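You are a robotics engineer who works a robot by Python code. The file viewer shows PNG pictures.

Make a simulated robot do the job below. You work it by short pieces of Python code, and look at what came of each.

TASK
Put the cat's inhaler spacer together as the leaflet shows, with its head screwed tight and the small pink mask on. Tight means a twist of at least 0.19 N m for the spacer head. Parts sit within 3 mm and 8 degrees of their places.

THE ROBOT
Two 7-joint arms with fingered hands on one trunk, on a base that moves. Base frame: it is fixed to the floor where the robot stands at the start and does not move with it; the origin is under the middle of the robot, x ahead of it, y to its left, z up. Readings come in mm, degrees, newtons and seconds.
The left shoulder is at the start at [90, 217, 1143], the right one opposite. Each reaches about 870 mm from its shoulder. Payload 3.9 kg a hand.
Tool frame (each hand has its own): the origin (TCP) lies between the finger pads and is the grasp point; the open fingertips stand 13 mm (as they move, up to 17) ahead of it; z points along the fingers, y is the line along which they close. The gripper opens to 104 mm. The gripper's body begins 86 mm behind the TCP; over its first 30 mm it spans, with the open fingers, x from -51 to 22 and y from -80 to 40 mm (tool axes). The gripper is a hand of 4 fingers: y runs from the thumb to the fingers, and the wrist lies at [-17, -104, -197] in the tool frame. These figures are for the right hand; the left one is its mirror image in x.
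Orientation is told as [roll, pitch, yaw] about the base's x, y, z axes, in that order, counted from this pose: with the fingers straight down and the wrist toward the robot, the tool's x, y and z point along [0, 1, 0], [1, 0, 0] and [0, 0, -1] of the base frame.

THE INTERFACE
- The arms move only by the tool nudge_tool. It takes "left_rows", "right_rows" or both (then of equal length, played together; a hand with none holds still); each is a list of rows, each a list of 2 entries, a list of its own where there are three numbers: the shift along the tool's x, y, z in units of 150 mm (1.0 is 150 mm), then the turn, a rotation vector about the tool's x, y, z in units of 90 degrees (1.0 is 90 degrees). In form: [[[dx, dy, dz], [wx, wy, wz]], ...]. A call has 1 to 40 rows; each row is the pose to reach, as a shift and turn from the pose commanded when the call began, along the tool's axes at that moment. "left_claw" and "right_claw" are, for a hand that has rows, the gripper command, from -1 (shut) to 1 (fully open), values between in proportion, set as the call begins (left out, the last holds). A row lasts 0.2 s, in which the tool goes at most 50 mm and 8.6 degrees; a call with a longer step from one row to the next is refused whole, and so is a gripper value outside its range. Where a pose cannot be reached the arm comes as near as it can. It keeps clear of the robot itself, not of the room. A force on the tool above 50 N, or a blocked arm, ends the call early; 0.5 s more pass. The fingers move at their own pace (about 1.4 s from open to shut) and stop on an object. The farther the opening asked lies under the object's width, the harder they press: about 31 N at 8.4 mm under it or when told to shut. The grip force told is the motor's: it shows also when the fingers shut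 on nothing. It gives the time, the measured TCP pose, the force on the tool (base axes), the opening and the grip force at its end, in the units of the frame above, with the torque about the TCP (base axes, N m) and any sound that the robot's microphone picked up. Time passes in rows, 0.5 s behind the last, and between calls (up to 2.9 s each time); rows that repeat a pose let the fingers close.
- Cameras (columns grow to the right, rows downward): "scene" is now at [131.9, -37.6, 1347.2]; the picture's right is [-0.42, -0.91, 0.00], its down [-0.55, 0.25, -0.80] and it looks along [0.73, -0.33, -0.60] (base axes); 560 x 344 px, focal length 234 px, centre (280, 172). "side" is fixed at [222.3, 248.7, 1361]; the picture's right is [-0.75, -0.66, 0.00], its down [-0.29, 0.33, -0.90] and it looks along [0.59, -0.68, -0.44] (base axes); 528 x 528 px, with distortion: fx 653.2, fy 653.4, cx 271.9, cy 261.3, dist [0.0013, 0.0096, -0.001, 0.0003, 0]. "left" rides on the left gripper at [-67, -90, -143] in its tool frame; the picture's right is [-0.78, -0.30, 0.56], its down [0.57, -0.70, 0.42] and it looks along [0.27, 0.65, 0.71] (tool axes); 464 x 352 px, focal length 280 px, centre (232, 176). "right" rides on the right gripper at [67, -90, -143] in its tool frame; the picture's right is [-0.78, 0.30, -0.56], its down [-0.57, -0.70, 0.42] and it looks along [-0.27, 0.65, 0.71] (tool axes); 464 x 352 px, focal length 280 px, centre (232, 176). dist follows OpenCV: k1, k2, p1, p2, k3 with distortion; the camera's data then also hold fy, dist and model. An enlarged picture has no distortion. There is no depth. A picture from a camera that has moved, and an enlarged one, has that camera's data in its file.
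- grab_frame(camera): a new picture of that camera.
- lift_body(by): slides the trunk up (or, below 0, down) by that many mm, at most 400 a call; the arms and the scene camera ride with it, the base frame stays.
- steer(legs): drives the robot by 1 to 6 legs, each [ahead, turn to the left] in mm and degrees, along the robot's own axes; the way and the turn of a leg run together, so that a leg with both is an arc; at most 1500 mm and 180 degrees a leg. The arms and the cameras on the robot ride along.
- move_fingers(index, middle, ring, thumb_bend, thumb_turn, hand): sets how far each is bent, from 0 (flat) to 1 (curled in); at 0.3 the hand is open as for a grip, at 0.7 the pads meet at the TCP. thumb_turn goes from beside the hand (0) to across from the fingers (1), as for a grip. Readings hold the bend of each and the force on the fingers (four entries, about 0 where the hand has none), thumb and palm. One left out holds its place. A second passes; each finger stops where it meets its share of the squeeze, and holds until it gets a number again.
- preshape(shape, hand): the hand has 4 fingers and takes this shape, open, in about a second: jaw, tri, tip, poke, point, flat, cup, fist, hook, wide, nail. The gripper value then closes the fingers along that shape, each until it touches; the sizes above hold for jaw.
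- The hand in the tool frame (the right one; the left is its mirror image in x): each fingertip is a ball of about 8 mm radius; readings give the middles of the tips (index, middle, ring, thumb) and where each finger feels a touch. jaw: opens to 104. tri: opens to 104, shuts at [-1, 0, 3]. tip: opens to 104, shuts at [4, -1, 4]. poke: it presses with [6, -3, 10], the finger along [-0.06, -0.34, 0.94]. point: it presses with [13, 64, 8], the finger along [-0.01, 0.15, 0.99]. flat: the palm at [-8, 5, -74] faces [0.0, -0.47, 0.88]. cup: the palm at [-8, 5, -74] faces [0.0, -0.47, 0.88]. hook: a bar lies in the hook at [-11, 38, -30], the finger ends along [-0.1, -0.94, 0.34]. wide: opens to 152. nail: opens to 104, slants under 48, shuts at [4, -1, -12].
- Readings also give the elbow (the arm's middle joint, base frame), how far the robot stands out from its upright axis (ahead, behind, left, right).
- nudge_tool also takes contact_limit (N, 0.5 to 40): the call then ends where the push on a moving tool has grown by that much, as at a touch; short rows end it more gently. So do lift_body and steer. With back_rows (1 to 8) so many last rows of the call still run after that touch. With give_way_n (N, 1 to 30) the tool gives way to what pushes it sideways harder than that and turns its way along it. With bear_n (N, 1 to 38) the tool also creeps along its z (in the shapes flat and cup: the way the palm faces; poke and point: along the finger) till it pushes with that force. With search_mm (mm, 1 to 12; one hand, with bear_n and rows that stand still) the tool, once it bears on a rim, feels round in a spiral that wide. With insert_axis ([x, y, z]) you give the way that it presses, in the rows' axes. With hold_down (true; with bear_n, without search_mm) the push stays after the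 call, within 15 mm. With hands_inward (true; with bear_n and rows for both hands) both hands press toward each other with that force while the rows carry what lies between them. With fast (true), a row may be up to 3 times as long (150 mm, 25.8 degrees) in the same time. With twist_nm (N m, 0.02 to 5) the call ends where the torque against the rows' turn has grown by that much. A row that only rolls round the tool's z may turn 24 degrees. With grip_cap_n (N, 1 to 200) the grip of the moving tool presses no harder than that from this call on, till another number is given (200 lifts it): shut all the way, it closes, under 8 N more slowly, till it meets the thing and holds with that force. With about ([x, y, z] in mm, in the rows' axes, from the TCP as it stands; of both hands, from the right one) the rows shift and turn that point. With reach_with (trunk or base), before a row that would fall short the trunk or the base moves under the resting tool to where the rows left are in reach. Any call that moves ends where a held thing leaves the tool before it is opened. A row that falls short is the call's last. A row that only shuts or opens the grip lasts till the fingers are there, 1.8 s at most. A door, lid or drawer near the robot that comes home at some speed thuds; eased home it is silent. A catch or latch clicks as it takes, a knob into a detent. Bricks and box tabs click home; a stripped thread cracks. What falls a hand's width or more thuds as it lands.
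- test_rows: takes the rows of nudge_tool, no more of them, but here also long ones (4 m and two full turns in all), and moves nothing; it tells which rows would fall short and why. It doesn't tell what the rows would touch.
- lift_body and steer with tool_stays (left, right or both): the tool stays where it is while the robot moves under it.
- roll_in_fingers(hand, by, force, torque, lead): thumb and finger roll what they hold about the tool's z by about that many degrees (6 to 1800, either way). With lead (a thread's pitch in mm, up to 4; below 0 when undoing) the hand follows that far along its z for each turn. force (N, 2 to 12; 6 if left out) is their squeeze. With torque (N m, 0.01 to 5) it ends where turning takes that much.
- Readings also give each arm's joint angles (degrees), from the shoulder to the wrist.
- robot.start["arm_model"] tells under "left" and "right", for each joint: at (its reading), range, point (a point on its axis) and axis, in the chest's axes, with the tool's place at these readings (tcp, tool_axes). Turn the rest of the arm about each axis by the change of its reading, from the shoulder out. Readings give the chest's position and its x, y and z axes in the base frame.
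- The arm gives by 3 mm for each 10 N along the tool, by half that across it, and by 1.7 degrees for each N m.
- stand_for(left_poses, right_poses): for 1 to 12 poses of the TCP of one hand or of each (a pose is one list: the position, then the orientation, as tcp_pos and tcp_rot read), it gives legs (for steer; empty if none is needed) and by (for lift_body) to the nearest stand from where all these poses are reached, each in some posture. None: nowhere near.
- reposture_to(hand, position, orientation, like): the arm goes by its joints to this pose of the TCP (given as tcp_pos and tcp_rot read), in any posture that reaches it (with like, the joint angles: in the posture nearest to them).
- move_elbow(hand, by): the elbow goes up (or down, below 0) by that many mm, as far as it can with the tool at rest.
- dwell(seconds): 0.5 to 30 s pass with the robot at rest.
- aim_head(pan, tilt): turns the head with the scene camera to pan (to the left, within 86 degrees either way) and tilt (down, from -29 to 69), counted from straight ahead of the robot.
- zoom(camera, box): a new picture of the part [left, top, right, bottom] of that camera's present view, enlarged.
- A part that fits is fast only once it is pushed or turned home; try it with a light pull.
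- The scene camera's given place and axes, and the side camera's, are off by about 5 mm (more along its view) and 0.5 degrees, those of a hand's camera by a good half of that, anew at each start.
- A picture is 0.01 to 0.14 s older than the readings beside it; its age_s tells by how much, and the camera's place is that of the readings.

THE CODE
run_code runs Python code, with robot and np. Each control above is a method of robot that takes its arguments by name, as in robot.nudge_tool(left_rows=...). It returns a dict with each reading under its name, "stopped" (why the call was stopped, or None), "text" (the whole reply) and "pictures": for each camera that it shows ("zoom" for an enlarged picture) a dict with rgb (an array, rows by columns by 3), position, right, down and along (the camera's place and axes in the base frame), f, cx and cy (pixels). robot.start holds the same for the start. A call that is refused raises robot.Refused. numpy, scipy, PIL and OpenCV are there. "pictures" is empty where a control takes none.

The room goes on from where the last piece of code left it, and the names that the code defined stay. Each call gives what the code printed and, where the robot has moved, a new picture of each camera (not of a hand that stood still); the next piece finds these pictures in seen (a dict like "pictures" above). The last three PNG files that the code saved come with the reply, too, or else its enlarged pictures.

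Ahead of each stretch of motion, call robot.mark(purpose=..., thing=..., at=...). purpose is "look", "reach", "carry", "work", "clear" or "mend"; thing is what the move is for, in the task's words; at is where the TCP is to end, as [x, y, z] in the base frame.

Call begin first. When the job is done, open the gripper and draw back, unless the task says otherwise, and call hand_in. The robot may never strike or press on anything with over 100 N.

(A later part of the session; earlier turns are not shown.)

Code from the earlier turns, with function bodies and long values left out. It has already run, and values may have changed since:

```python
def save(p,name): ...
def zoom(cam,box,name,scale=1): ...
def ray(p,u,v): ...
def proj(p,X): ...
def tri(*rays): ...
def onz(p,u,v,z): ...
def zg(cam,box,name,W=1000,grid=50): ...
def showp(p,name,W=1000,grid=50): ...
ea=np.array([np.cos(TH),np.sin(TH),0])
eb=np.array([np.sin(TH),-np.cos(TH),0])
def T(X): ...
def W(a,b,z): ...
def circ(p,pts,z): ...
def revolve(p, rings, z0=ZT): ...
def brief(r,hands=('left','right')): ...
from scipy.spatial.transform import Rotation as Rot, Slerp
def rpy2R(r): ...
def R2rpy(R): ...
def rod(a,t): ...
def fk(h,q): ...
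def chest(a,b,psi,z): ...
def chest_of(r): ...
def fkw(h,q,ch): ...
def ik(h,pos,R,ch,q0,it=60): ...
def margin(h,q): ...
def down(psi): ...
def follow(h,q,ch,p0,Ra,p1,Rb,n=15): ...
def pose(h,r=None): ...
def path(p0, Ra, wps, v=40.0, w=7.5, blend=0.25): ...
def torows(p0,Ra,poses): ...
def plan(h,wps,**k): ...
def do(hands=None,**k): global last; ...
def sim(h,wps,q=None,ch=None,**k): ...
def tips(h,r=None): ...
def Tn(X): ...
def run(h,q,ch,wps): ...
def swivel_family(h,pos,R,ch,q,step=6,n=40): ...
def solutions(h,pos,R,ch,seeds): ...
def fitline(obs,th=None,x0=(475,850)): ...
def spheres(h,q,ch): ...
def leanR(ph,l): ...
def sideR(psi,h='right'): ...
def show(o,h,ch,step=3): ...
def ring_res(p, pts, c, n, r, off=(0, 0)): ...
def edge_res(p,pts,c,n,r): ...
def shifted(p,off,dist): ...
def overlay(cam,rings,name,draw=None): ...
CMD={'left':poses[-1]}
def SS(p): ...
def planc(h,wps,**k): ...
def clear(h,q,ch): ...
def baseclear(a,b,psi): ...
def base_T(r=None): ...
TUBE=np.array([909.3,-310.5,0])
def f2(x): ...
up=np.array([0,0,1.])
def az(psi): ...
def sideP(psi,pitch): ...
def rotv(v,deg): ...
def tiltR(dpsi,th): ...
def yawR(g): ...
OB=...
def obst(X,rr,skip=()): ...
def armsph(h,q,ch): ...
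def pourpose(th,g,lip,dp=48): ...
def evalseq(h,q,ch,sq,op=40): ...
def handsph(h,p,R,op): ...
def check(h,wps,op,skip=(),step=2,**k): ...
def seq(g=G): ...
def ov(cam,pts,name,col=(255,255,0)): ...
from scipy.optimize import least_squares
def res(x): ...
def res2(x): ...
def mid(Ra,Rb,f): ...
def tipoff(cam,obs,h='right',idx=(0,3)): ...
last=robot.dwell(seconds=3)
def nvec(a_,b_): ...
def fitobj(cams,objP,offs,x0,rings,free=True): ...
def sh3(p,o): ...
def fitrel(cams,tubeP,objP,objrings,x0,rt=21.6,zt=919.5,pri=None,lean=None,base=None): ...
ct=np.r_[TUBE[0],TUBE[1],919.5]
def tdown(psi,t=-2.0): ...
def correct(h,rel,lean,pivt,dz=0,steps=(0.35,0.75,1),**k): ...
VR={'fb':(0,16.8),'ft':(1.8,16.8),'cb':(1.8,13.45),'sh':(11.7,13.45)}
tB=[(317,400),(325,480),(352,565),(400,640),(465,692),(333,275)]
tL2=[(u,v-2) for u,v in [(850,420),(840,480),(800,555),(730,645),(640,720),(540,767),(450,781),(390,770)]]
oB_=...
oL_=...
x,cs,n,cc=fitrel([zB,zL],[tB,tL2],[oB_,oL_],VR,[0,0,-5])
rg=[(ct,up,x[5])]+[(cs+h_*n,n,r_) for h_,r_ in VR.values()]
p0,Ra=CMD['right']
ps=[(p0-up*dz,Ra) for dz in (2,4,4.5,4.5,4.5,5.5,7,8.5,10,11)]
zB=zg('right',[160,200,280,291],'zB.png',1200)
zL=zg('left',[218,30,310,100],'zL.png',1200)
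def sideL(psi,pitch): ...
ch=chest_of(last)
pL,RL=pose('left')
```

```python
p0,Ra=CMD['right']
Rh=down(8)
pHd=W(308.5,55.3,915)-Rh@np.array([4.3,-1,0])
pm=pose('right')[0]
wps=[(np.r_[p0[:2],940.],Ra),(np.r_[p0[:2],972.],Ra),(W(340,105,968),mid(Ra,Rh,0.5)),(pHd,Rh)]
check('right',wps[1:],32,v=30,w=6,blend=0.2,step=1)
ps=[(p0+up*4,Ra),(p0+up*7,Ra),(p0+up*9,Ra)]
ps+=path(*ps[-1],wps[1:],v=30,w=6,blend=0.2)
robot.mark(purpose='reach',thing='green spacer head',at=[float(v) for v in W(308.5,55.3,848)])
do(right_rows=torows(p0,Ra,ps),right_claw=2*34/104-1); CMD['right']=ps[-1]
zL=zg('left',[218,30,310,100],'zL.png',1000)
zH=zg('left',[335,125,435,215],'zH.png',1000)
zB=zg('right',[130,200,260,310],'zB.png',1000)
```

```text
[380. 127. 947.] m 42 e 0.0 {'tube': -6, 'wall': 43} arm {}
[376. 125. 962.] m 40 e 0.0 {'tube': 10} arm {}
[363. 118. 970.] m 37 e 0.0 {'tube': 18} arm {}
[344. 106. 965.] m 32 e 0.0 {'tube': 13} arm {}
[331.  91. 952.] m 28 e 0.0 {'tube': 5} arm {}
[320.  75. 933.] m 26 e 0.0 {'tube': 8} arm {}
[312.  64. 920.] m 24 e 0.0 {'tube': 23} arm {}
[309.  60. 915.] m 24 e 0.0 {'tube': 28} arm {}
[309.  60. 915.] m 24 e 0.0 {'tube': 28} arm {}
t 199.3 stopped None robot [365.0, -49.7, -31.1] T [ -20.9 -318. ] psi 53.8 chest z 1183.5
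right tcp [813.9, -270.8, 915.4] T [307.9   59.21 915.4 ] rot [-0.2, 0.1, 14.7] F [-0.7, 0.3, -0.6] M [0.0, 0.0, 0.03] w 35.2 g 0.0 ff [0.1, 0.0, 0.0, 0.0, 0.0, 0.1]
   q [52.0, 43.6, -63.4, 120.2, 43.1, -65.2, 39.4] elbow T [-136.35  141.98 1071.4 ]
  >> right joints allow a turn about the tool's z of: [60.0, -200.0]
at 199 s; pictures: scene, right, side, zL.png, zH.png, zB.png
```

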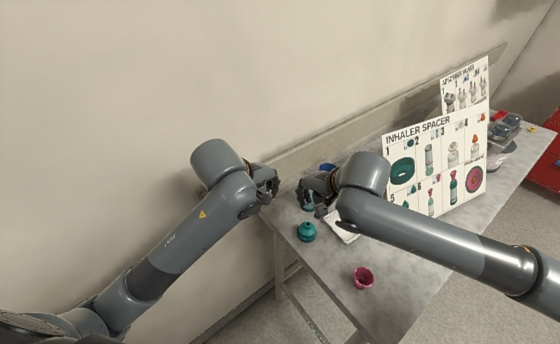

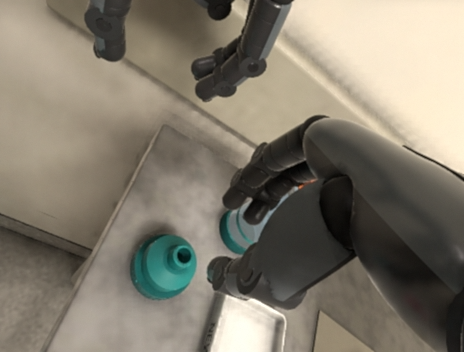

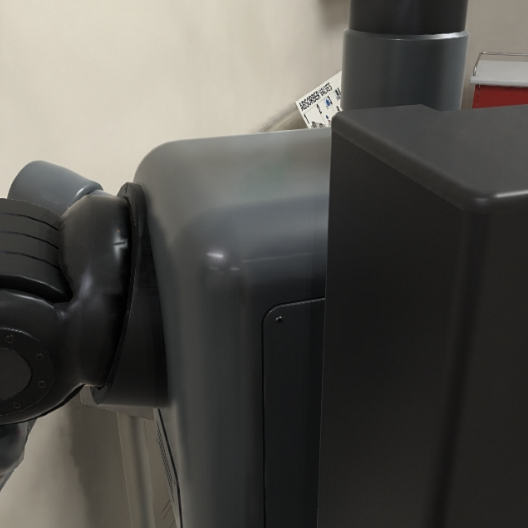

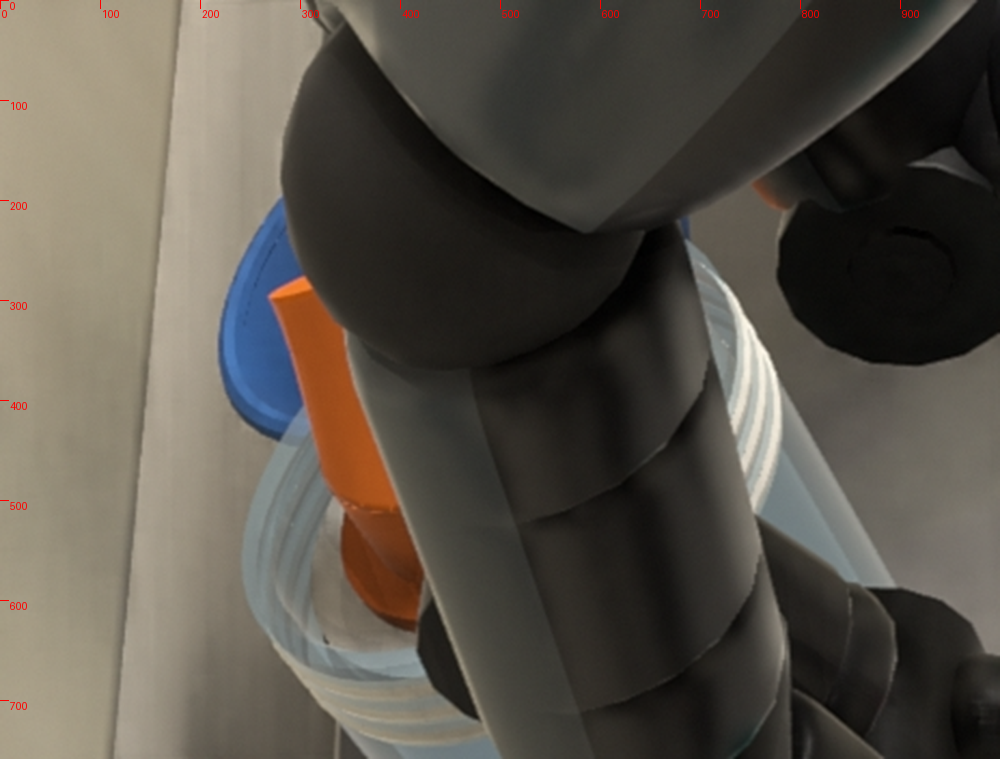

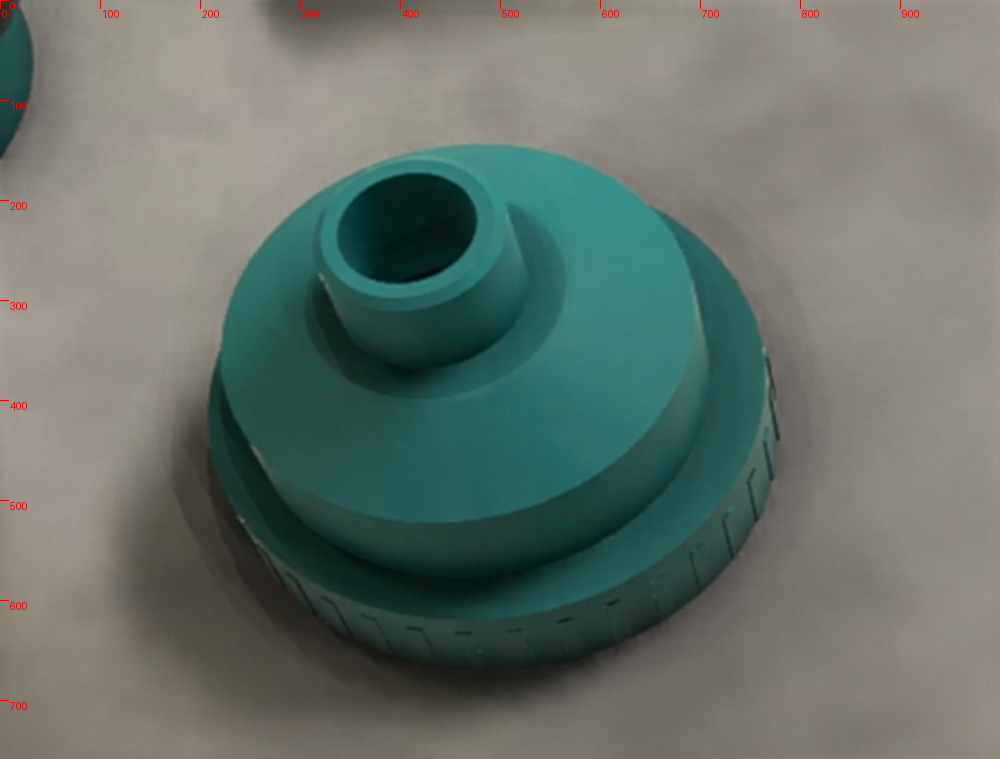

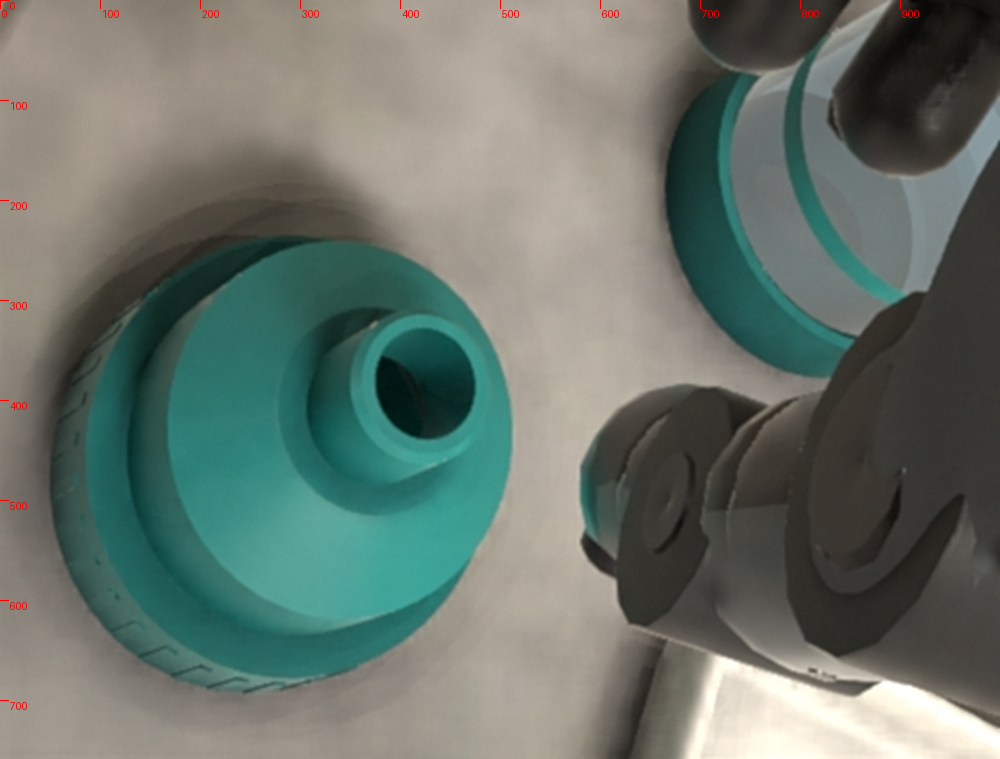

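```python
HL={'hole':[(337,237),(360,193),(420,172),(470,197),(476,228),(445,268),(395,284),(350,268)],'spb':[(355,350),(420,368),(490,347),(525,290)],'flat':[(305,310),(340,375),(430,399),(520,368),(565,280)],
'sh':[(221,365),(250,447),(330,502),(440,522),(570,495),(660,420),(697,310),(660,215),(570,158),(480,144),(300,205)],'bb':[(300,535),(380,570),(470,577),(600,540),(690,450)],'st':[(208,420),(260,545),(370,607),(480,618),(620,585),(720,500),(766,380),(720,260)],'sb':[(330,628),(420,660),(500,667),(620,640),(720,560),(778,440)]}
HB={'hole':[(375,378),(390,340),(425,328),(462,350),(475,390),(460,427),(428,438),(390,418)],'spb':[(307,410),(325,460),(370,483)],'flat':[(277,410),(305,480),(370,515),(310,330)],
'sh':[(167,430),(190,330),(250,265),(330,241),(420,265),(490,340),(512,440),(480,535),(420,600),(345,618),(260,595),(195,525)],'bb':[(128,450),(150,545),(220,615),(300,635),(150,350)],'st':[(87,450),(110,560),(180,640),(280,678),(110,350)],'sb':[(51,480),(75,580),(150,665),(240,692)]}
ks=['hole','spb','flat','sh','bb','st','sb']; g0={'hole':(51.6,6),'spb':(39,8.9),'flat':(39,12),'sh':(29.6,23),'bb':(14.3,23),'st':(14.3,28),'sb':(0,28)}
def resH(x):
    c=np.r_[x[:2],800.5]; r=[]
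    cb=sh3(zB,(-1.8,-2.4,-3)); cl=sh3(zH,x[2:5])
    for i,k in enumerate(ks):
        h=x[5+2*i]; rr=x[6+2*i]
        r+=ring_res(cb,HB[k],c+up*h,up,rr)+ring_res(cl,HL[k],c+up*h,up,rr)
    return np.r_[r,x[17]*5,(x[7]-x[9])*1,(x[13]-x[15])*1,(x[12]-x[14])*1,(x[16]-x[18])*0.5,x[2:5]*0.02]
s=least_squares(resH,np.r_[W(308,55,0)[:2],0.1,0.1,0.1,np.ravel([g0[k] for k in ks])+0.01],jac='3-point'); x=s.x
print(T(np.r_[x[:2],0]),x[2:5].round(1),np.sqrt(np.mean(s.fun**2)))
HR={k:(round(x[5+2*i],1),round(x[6+2*i],2)) for i,k in enumerate(ks)}; print(HR)
HEAD=np.r_[x[:2],800.5]
p,R=pose('right'); print(R.T@(HEAD-p))
```

```text
[307.43  55.87   0.  ] [ 0.5 -0.5  5.4] 0.22739937110859804
{'hole': (np.float64(49.7), np.float64(6.39)), 'spb': (np.float64(35.5), np.float64(8.89)), 'flat': (np.float64(35.4), np.float64(12.38)), 'sh': (np.float64(27.5), np.float64(22.97)), 'bb': (np.float64(13.3), np.float64(23.19)), 'st': (np.float64(13.2), np.float64(27.92)), 'sb': (np.float64(0.0), np.float64(28.25))}
[  3.64  -0.73 114.89]
at 199 s; pictures: none, as the robot has not moved
```

```python
last=robot.preshape(shape='tip',hand='right'); brief(last,['right'])
p0,Ra=CMD['right']; p,R=pose('right')
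tg=HEAD-R@np.array([4.2,-1.0,0]); tg[2]=847.3
d=tg-p
ps=[(p0+d*[g_,g_,f],Ra) for f,g_ in ((0.04,0.3),(0.14,0.7),(0.3,1),(0.48,1),(0.65,1),(0.8,1),(0.92,1),(0.98,1),(1,1))]
do(right_rows=torows(p0,Ra,ps),right_claw=2*28/104-1); CMD['right']=ps[-1]
print(last['right_fingertips'],last.get('right_touch'))
zH=zg('left',[325,110,435,215],'zH.png',1000)
zB=zg('right',[150,180,290,300],'zB.png',1000)
```

```text
t 200.2 stopped None robot [365.0, -49.7, -31.1] T [ -20.9 -318. ] psi 53.8 chest z 1183.5
right tcp [814.0, -271.0, 915.6] T [307.92  59.43 915.6 ] rot [-0.2, 0.2, 14.7] F [0.3, 0.2, 0.7] M [0.01, -0.01, -0.01] w 93.5 g 0.0 ff [0.0, 0.0, 0.1, 0.0, 0.1, 0.0]
   q [52.0, 43.6, -63.4, 120.2, 43.2, -65.2, 39.4] elbow T [-135.63  142.06 1071.8 ]
t 202.6 stopped None robot [365.0, -49.7, -31.1] T [ -20.9 -318. ] psi 53.8 chest z 1183.5
right tcp [814.5, -273.9, 846.7] T [307.26  62.3  846.7 ] rot [-0.2, 0.2, 14.7] F [0.4, 0.0, -0.2] M [0.01, 0.04, 0.0] w 28.0 g 0.1 ff [0.0, 0.1, 0.0, 0.0, 0.0, 0.0]
   q [46.3, 41.3, -67.9, 114.5, 35.4, -58.6, 38.4] elbow T [-143.52  126.19 1044.9 ]
  >> right joints allow a turn about the tool's z of: [90.0, -170.0]
[[9.2, 21.4, 4.3], [-11.0, -2.9, -46.3], [-29.8, -8.3, -54.0], [0.1, -21.6, 2.0]] None
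at 203 s; pictures: scene, right, side, zH.png, zB.png
```

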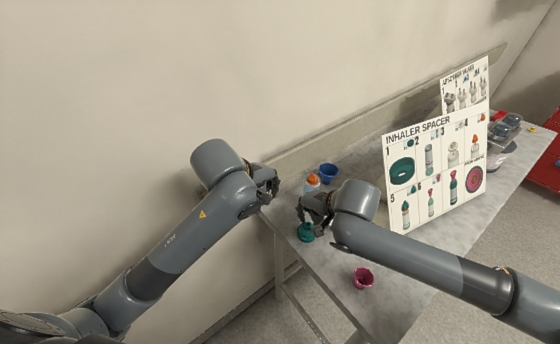

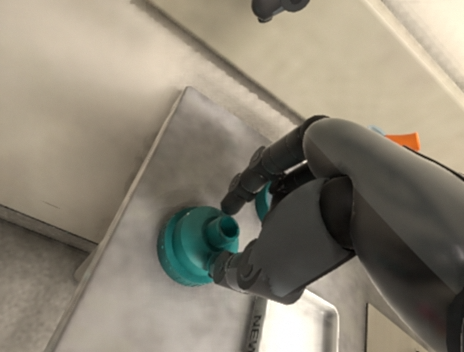

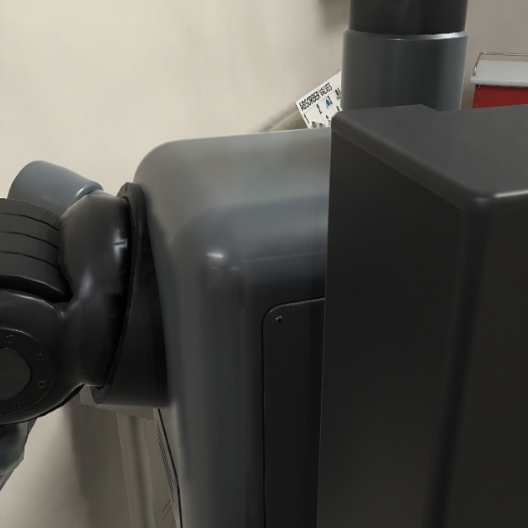

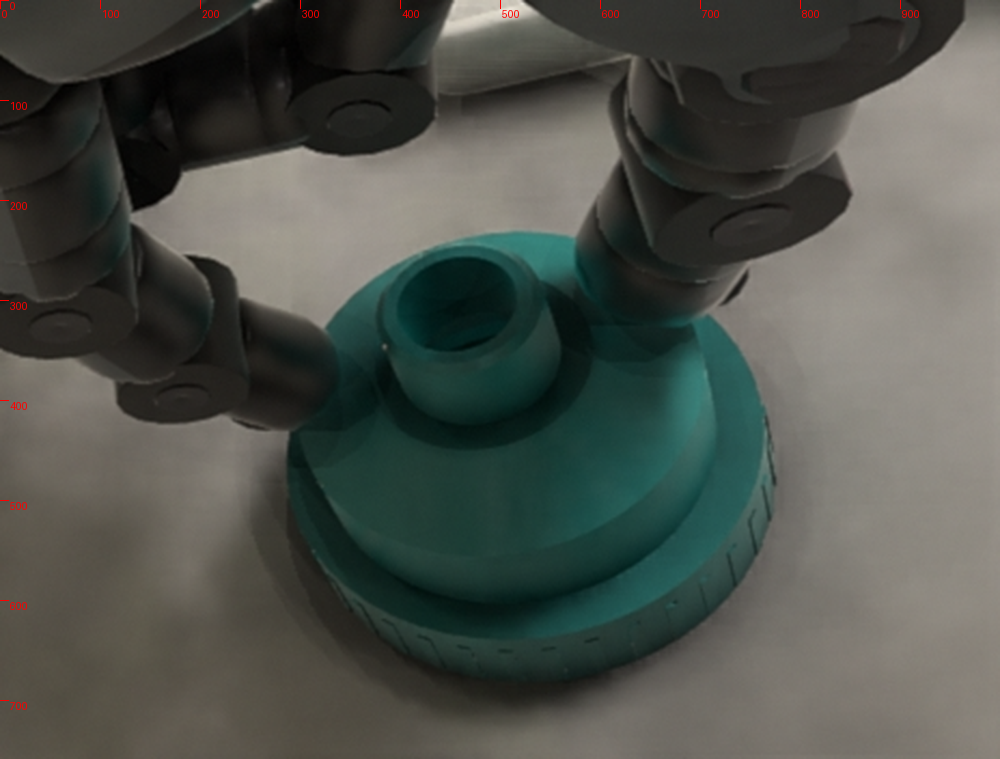

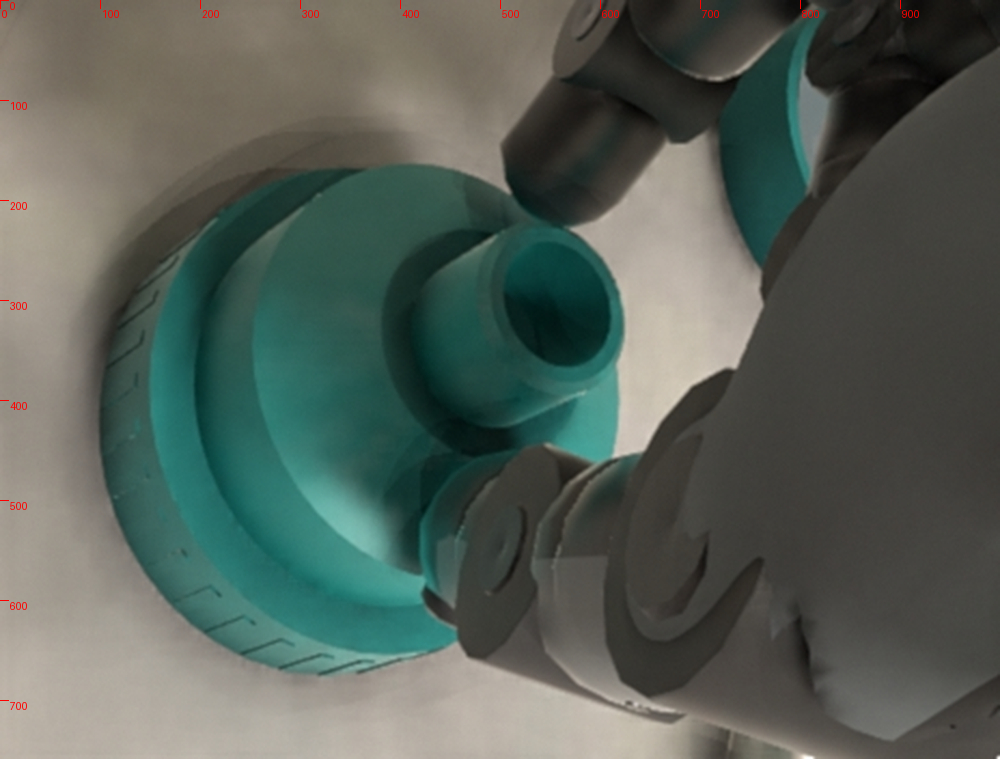

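```python
def reloff(cams,deltas,X):
    A_=[];b_=[]
    for c,dl in zip(cams,deltas):
        u0=proj(c,X); J=np.array([proj(c,X+e)-u0 for e in (ea,eb,up)]).T; A_.append(J); b_+=list(dl)
    A_=np.vstack(A_); s=np.linalg.lstsq(A_,np.array(b_,float),rcond=None)[0]; return s,A_@s-b_
print(reloff([zH,zB],[(-7,-15),(2,18)],HEAD+up*43))
hB=[(504,290),(520,252),(550,241),(590,262),(610,315),(597,355),(568,367),(523,343)]
for off in ((-1.8,-2.4,-3),):
    c1,r1,e1=circ(sh3(zB,off),hB,800.5+49.7); p,R=pose('right'); print(T(np.r_[c1,0]),r1,R.T@(np.r_[c1,843.5]-p))
```

```text
(array([ 0.46,  3.19, -3.41]), array([3.36, 7.77, 7.  , 0.29]))
[307.86  55.92   0.  ] 6.429666281444738 [ 6.41 -0.29  3.18]
at 203 s; pictures: none, as the robot has not moved
```

```python
p0,Ra=CMD['right']
p1=p0+Ra@np.array([1.9,0,0])
do(right_rows=torows(p0,Ra,[(p1,Ra)]*5),right_claw=-1,grip_cap_n=10); CMD['right']=(p1,Ra)
print(last['right_fingertips'],last.get('right_touch'))
zH=zg('left',[325,110,435,215],'zH.png',1000)
zB=zg('right',[150,180,290,300],'zB.png',1000)
```

```text
t 204.1 stopped None robot [365.0, -49.7, -31.1] T [ -20.9 -318. ] psi 53.8 chest z 1183.5
right tcp [813.9, -271.9, 848.5] T [307.48  60.22 848.5 ] rot [-0.2, 0.1, 14.7] F [0.4, 0.3, 2.1] M [0.01, -0.05, 0.0] w 14.2 g 9.7 ff [6.0, 0.1, 0.0, 0.0, 5.5, 0.0]
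   q [46.3, 41.1, -67.9, 114.7, 35.2, -58.8, 38.7] elbow T [-142.01  125.19 1041.  ]
  >> right joints allow a turn about the tool's z of: [90.0, -170.0]
[[8.7, 14.0, 4.0], [-11.8, -3.0, -51.0], [-30.0, -6.7, -59.7], [-0.5, -13.7, 2.3]] [[7.7, 11.2, 7.6], None, None, [1.9, -9.2, 4.5]]
at 204 s; pictures: scene, right, side, zH.png, zB.png
```

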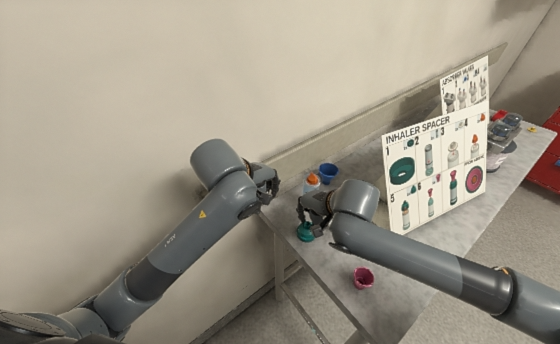

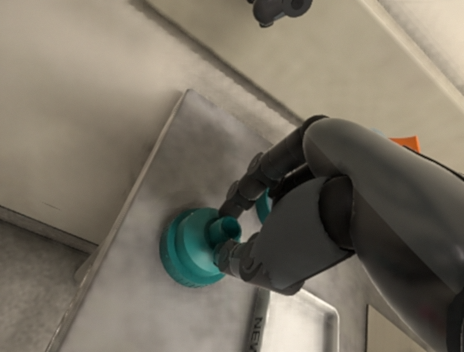

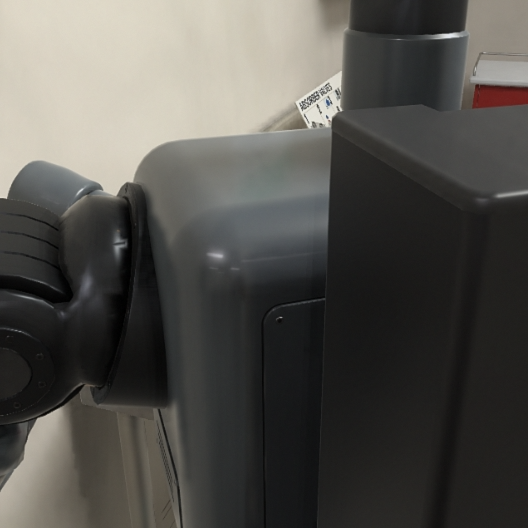

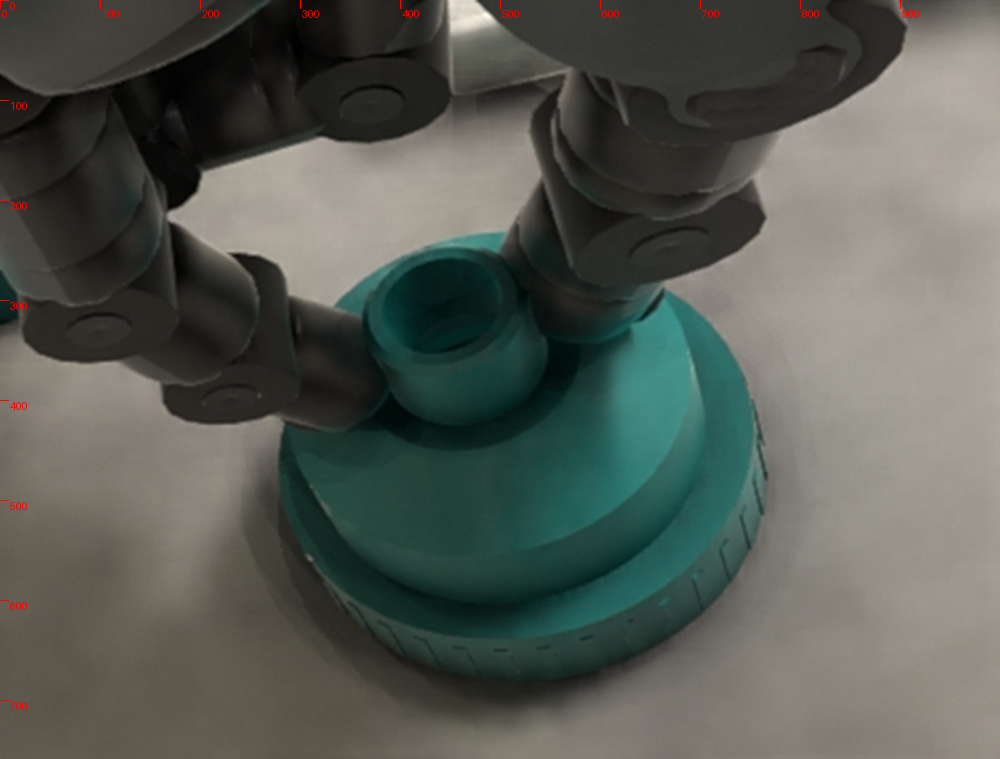

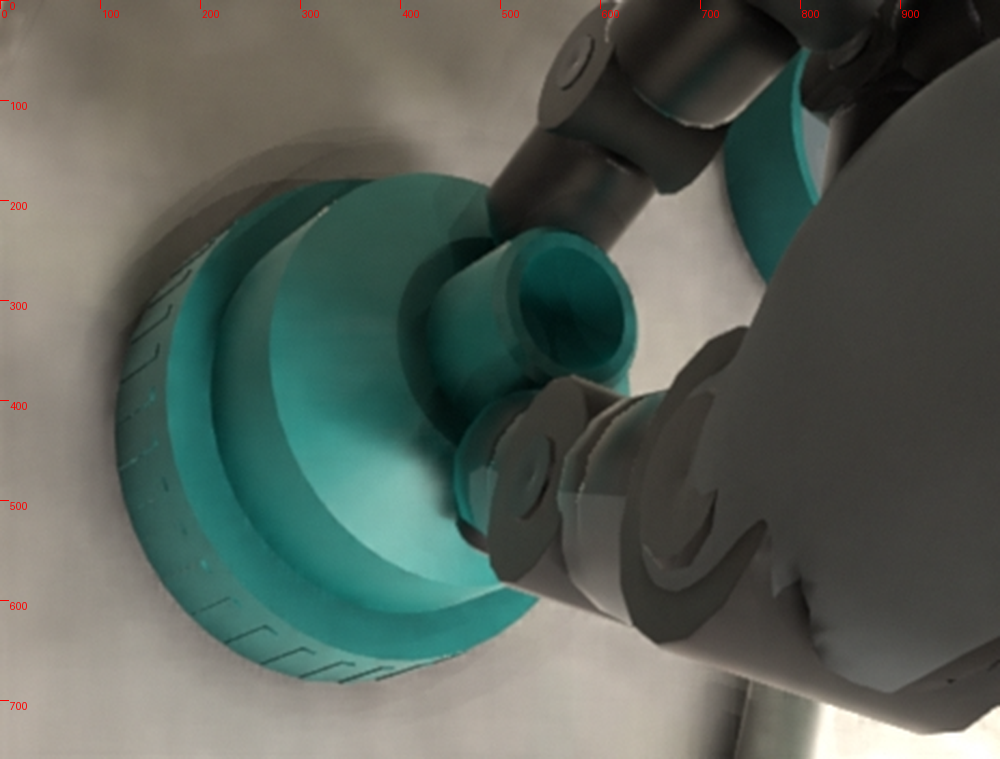

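```python
p0,Ra=CMD['right']
Rt=yawR(12)@Ra
pT=W(378.3,130.5,974)-Rt@np.array([4.6,0,0])
wR=[(p0+up*110,Ra),(W(325,80,1000),mid(Ra,Rt,0.4)),(pT+up*26,Rt),(pT,Rt)]
psR=path(p0,Ra,wR,v=26,w=6,blend=0.2)
pL,RL=pose('left'); CMD['left']=(pL,RL)
RgL=sideL(85,32); PL=np.r_[TUBE[0],TUBE[1],864.]-RgL[:,1]*0.9
wL=[(PL-az(85)*120+up*45,mid(RL,RgL,0.8)),(PL-az(85)*60+up*12,RgL),(PL,RgL)]
psL=path(pL,RL,wL,v=26,w=8,blend=0.2)
dl=5
psL=[(pL,RL)]*dl+psL; N=max(len(psL),len(psR)); psL+=[psL[-1]]*(N-len(psL)); psR+=[psR[-1]]*(N-len(psR))
print(len(psR),N)
for (a_,Ra_),(b_,Rb_) in list(zip(psR,psL))[::2]:
    X1,r1=handsph('right',a_,Ra_,16); X2,r2=handsph('left',b_,Rb_,78)
    hc=a_+Ra_@np.array([4.6,0,35]); X1=np.vstack([X1,hc]); r1=np.r_[r1,32]
    D=np.linalg.norm(X1[:,None]-X2[None],axis=2)-r1[:,None]-r2[None]
    print(T(a_).round(),T(b_).round(),'hands',D.min().round(),{k:v for k,v in obst(X2,r2,('head',)).items() if v<45})
rowsR=torows(p0,Ra,psR); rowsL=torows(pL,RL,psL)
print(robot.test_rows(left_rows=rowsL,right_rows=rowsR)['text'])
check('left',wL,78,skip=('head',),v=26,w=8,blend=0.2,step=3)
```

```text
21 21
[309.  59. 853.] [388. -30. 939.] hands 48.0 {'wall': 40}
[309.  59. 894.] [388. -30. 939.] hands 39.0 {'wall': 40}
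[309.  59. 942.] [388. -30. 939.] hands 35.0 {'wall': 40}
[320.  73. 985.] [386. -25. 935.] hands 46.0 {'wall': 39}
[ 345.  102. 1000.] [381. -16. 929.] hands 53.0 {'wall': 37}
[373. 131. 993.] [377.  -6. 922.] hands 66.0 {'wall': 33}
[377. 135. 974.] [373.   4. 916.] hands 66.0 {'wall': 35}
[377. 135. 974.] [370.  17. 907.] hands 64.0 {'wall': 39}
[377. 135. 974.] [373.  59. 884.] hands 49.0 {'tube': 41, 'wall': 39}
[377. 135. 974.] [377. 107. 869.] hands 39.0 {'tube': 13, 'wall': 34}
[377. 135. 974.] [380. 133. 864.] hands 23.0 {'tube': 9, 'wall': 31, 'table': 42, 'tray': 44}
every row is in reach
left fingertips at the last pose, as now bent (base frame): [[939.0, -304.0, 871.0], [934.0, -294.0, 853.0], [873.0, -259.0, 868.0], [881.0, -328.0, 863.0]]
right fingertips at the last pose, as now bent (base frame): [[919.0, -306.0, 970.0], [903.0, -326.0, 1025.0], [900.0, -345.0, 1033.0], [892.0, -317.0, 971.0]]
[386. -31. 938.] m 6 e 0.0 {'wall': 40} arm {}
[381. -17. 929.] m 6 e 0.0 {'wall': 37} arm {}
[375.  -2. 919.] m 9 e 0.0 {'wall': 34} arm {}
[370.  17. 907.] m 17 e 0.0 {'wall': 39} arm {}
[375.  82. 875.] m 5 e 0.0 {'tube': 26, 'wall': 36} arm {}
[380. 133. 864.] m 1 e 0.0 {'tube': 9, 'wall': 31, 'table': 42, 'tray': 44} arm {}
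[380. 133. 864.] m 1 e 0.0 {'tube': 9, 'wall': 31, 'table': 42, 'tray': 44} arm {}
at 204 s; pictures: scene, side
```

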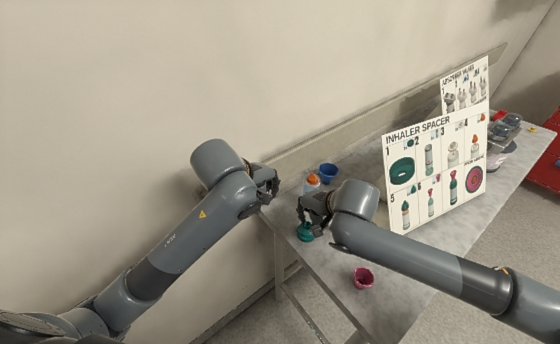

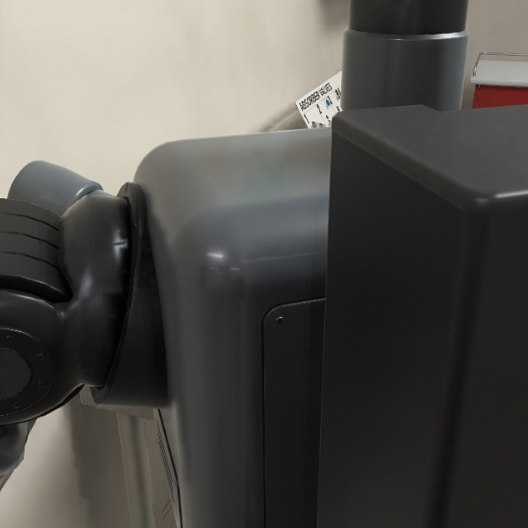

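```python
robot.mark(purpose='carry',thing='green spacer head',at=[float(v) for v in pT-up*8])
psL=[(pL,RL)]*4+path(pL,RL,[wL[0],(PL-az(85)*45+up*8,RgL)],v=26,w=8,blend=0.2)
psR=path(p0,Ra,wR,v=22,w=6,blend=0.2)
N=max(len(psL),len(psR)); psL+=[psL[-1]]*(N-len(psL)); psR+=[psR[-1]]*(N-len(psR))
do(left_rows=torows(pL,RL,psL),right_rows=torows(p0,Ra,psR),left_claw=2*80/104-1); CMD['right']=psR[-1]; CMD['left']=psL[-1]
print(last['right_fingertips'],last.get('right_touch'),last['left_fingertips'])
cl=showp(robot.grab_frame(camera='left')['pictures']['left'],'l.png',928)
zB=zg('right',[130,180,290,310],'zB.png',1000)
zS=zg('scene',[280,150,345,215],'zS.png',1000)
```

```text
t 208.4 stopped None robot [365.0, -49.7, -31.1] T [ -20.9 -318. ] psi 53.8 chest z 1181.9
left tcp [885.9, -270.2, 873.0] T [374.56  86.44 873.  ] rot [-58.0, 0.0, 27.8] F [0.2, -0.6, -0.5] M [0.01, 0.03, -0.03] w 81.1 g 0.0 ff [0.0, 0.0, 0.0, 0.0, 0.1, 0.0]
   q [-3.5, 10.7, -38.2, 107.6, -47.5, -58.7, 131.3] elbow T [ 229.86 -416.56  891.1 ]
right tcp [906.6, -316.0, 972.9] T [375.98 136.68 972.9 ] rot [0.0, 0.1, 2.8] F [-0.9, 0.6, -0.6] M [-0.01, 0.02, -0.03] w 13.4 g 10.2 ff [9.7, 0.0, 0.1, 0.1, 9.0, 0.1]
   q [64.1, 36.2, -59.9, 101.6, 49.8, -69.0, 42.0] elbow T [ -70.51  145.24 1111.4 ]
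  >> left joints allow a turn about the tool's z of: [250.0, -30.0]
  >> right joints allow a turn about the tool's z of: [130.0, -100.0]
[[8.5, 13.3, 4.4], [-10.3, -1.8, -57.4], [-29.5, -4.5, -63.9], [0.0, -14.2, 2.2]] [[6.9, 9.2, 4.8], None, None, [2.6, -9.4, 3.8]] [[-11.0, 46.5, 4.2], [11.0, 48.1, 3.9], [29.7, -7.1, -53.6], [0.4, -48.2, 2.7]]
at 208 s; pictures: scene, right, left, side, l.png, zB.png, zS.png
```

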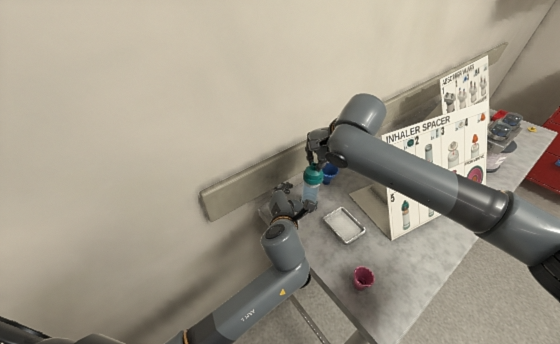

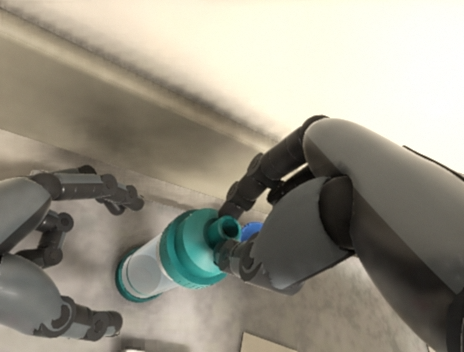

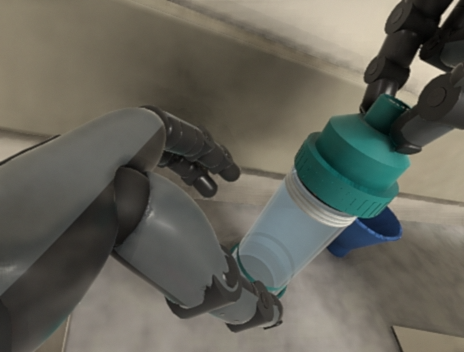

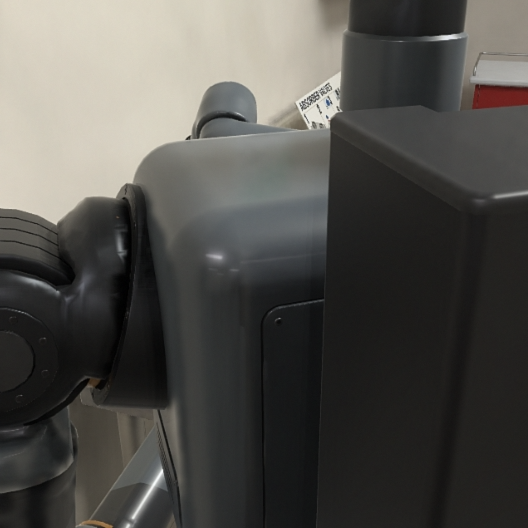

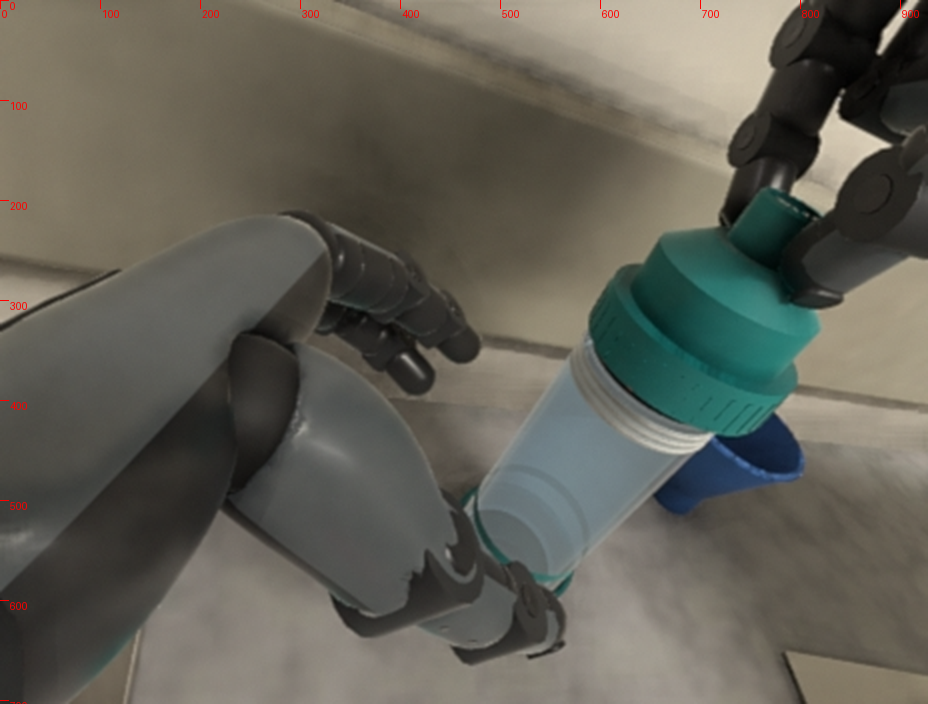

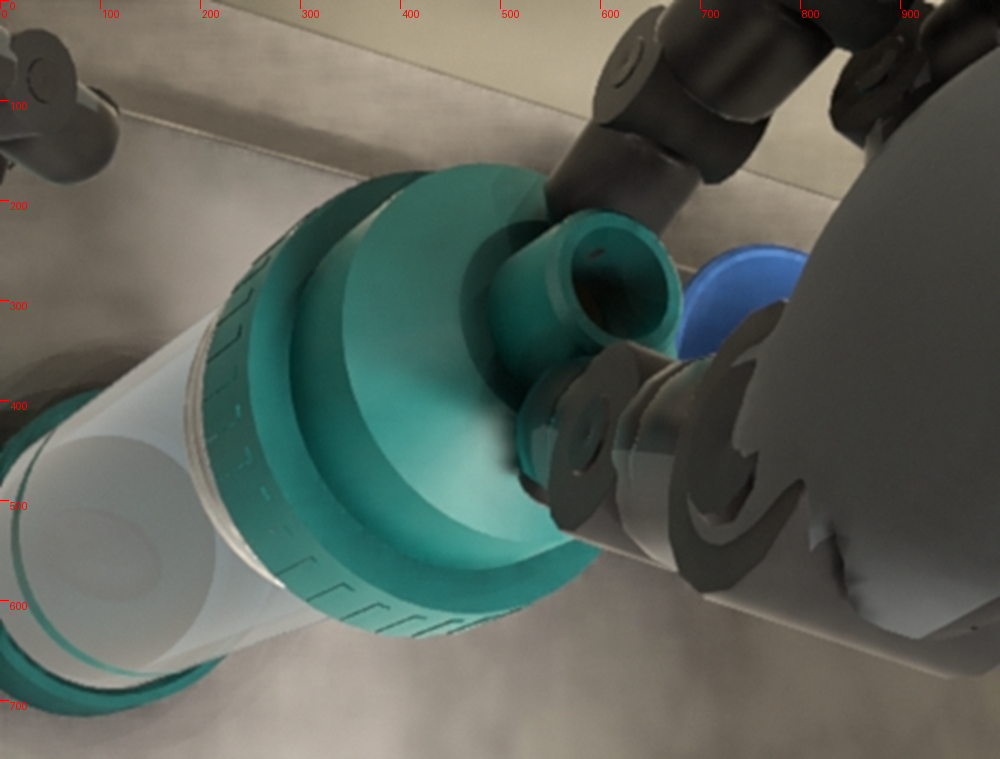

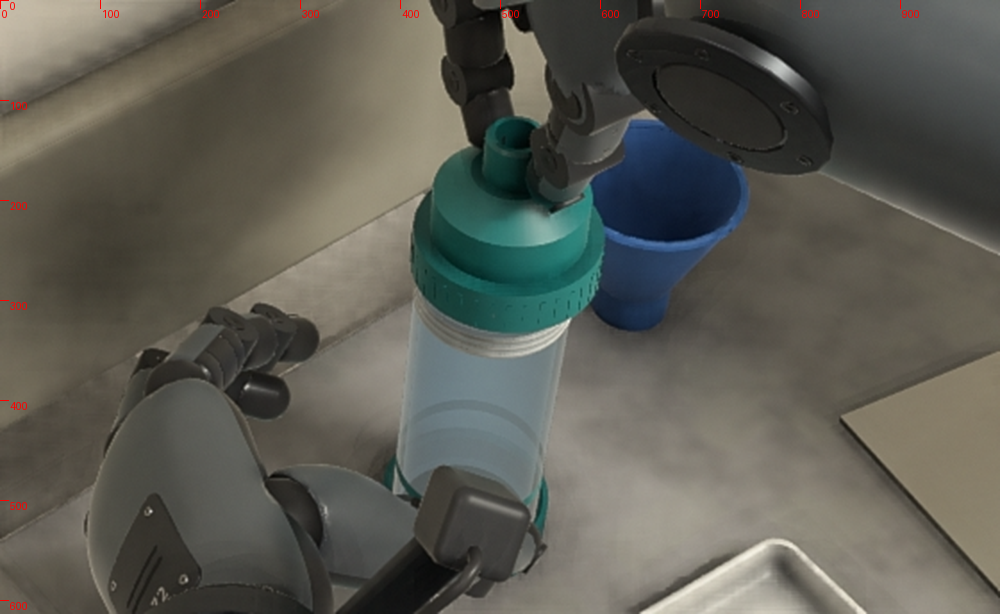

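```python
zl=zg('left',[190,150,380,300],'zl.png',1140)
print([proj(zl,t).round() for t in tips('left')])
```

```text
[array([247., 143.]), array([116., 228.]), array([-296.,  545.]), array([436., 916.])]
at 208 s; pictures: zl.png
```

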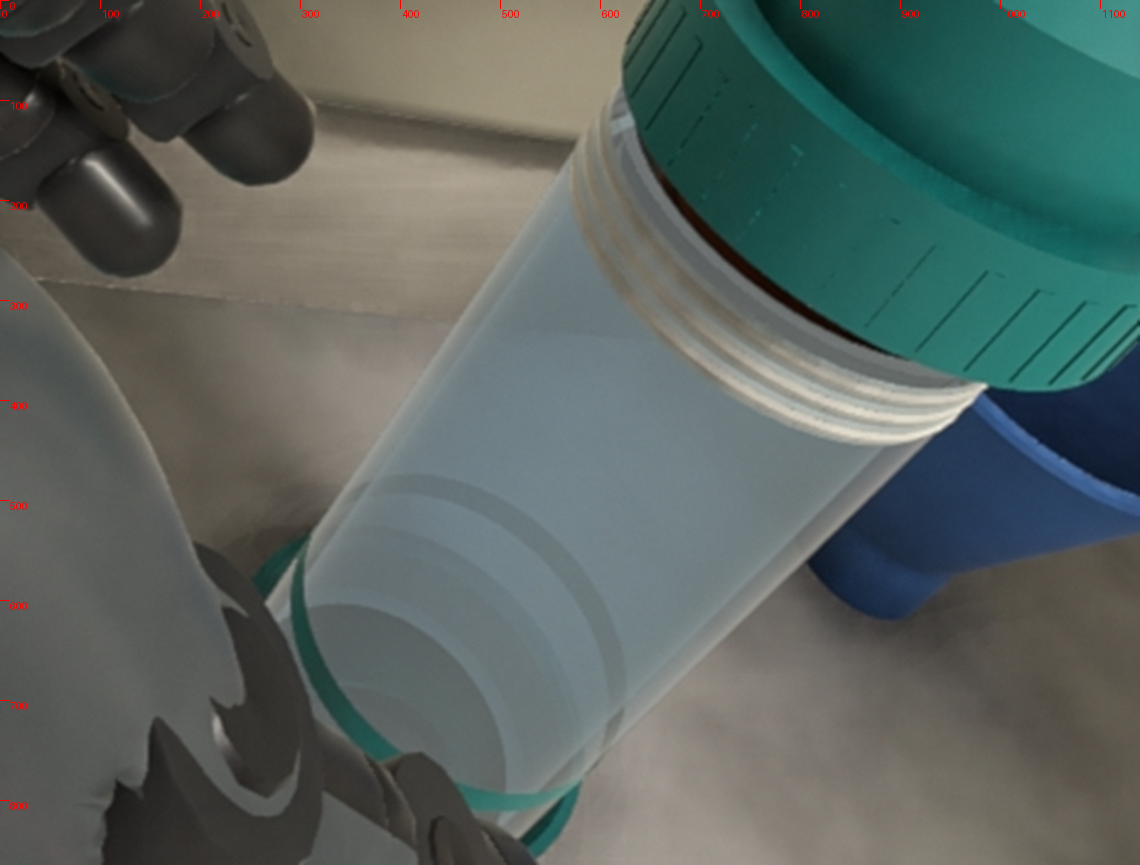

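```python
oL,l=tipoff(zl,[(258,130),(125,220)],h='left',idx=(0,1)); print(oL)
E=[(560,175),(450,335),(340,497),(930,440),(810,553),(680,678),(600,756)]
pl,Rl=pose('left')
for al in (0,3):
  for rr in (23.7,24):
    cam=sh3(zl,(oL[0],oL[1],al))
    s=least_squares(lambda x: edge_res(cam,E,np.r_[x,864],up,rr),TUBE[:2]+0.0)
    print(al,rr,T(np.r_[s.x,864]).round(1),np.abs(s.fun).max().round(2))
print(T(pl),T(CMD['left'][0]))
# the same from the right camera, with the left fingertips seen in it
zr=zg('right',[60,160,240,345],'zr.png',1100)
print([proj(zr,t).round() for t in tips('left')])
```

```text
[-1.33  1.4 ]
0 23.7 [375.6 129.4 864. ] 0.44
0 24 [376.9 130.9 864. ] 0.45
3 23.7 [377.7 130.6 864. ] 0.44
3 24 [378.9 132.1 864. ] 0.45
[374.56  86.44 873.  ] [375.77  87.9  872.  ]
[array([467., 185.]), array([381., 201.]), array([-57., 441.]), array([341., 731.])]
at 208 s; pictures: zr.png
```

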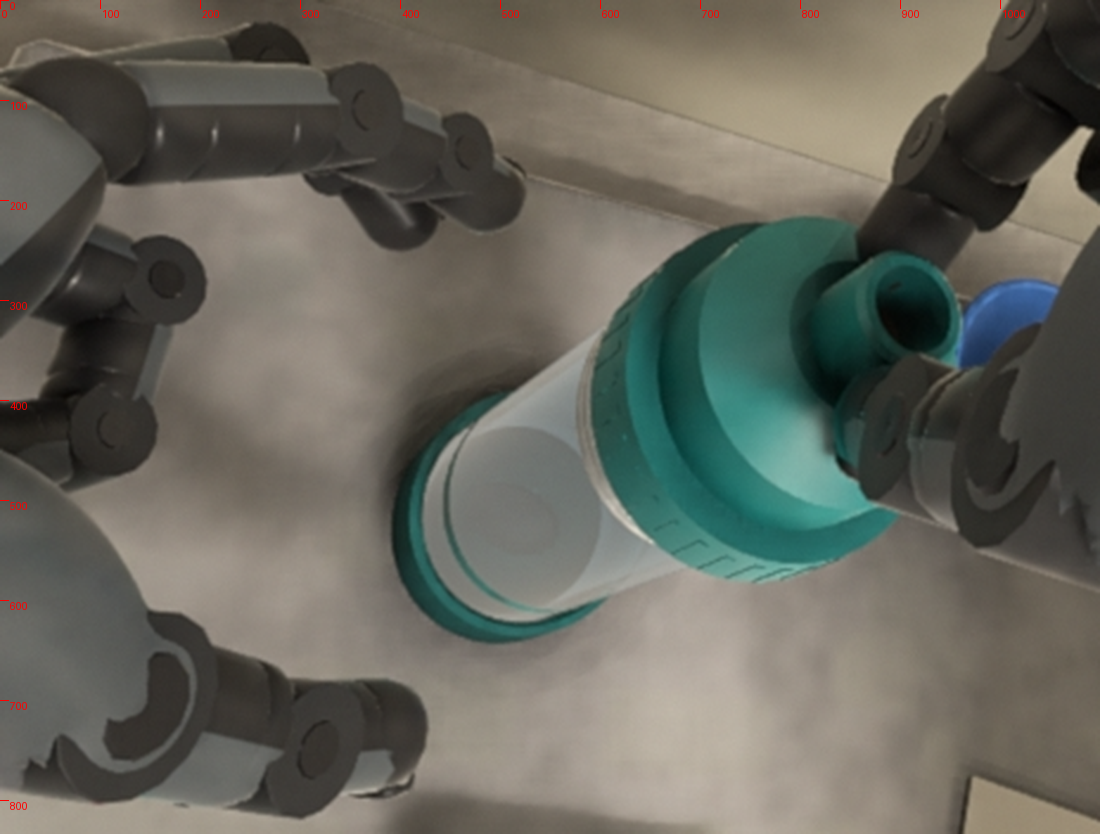

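```python
oR,l=tipoff(zr,[(488,192),(402,213),(383,728)],h='left',idx=(0,1,3)); print(oR,l)
E2=[(600,332),(520,390),(470,425),(678,570),(600,600),(560,615)]
camL=sh3(zl,(oL[0],oL[1],2)); camR=sh3(zr,(oR[0],oR[1],0))
s=least_squares(lambda x: edge_res(camL,E,np.r_[x[:2],864],up,x[2])+edge_res(camR,E2,np.r_[x[:2],864],up,x[3]),np.r_[TUBE[:2],24,24.])
print(T(np.r_[s.x[:2],864]).round(1),s.x[2:],np.abs(s.fun).max())
s2=least_squares(lambda x: edge_res(camR,E2,np.r_[x[:2],864],up,24),TUBE[:2]+0.)
print(T(np.r_[s2.x[:2],864]).round(1))
c1,r1,e1=circ(camR,[(392,530),(410,460),(460,412),(410,590),(460,632),(510,641),(570,625)],800.5); print(T(np.r_[c1,0]),r1,e1)
```

```text
[-5.06 -1.12] [array([-4.13, -1.33]), array([-4.25, -2.54]), array([-6.8,  0.5])]
[380.3 134.1 864. ] [24.48 24.67] 0.6135475603794696
[378.5 131.5 864. ]
[378.8 131.1   0. ] 28.199104579303167 0.4145031834096109
at 208 s; pictures: none, as the robot has not moved
```

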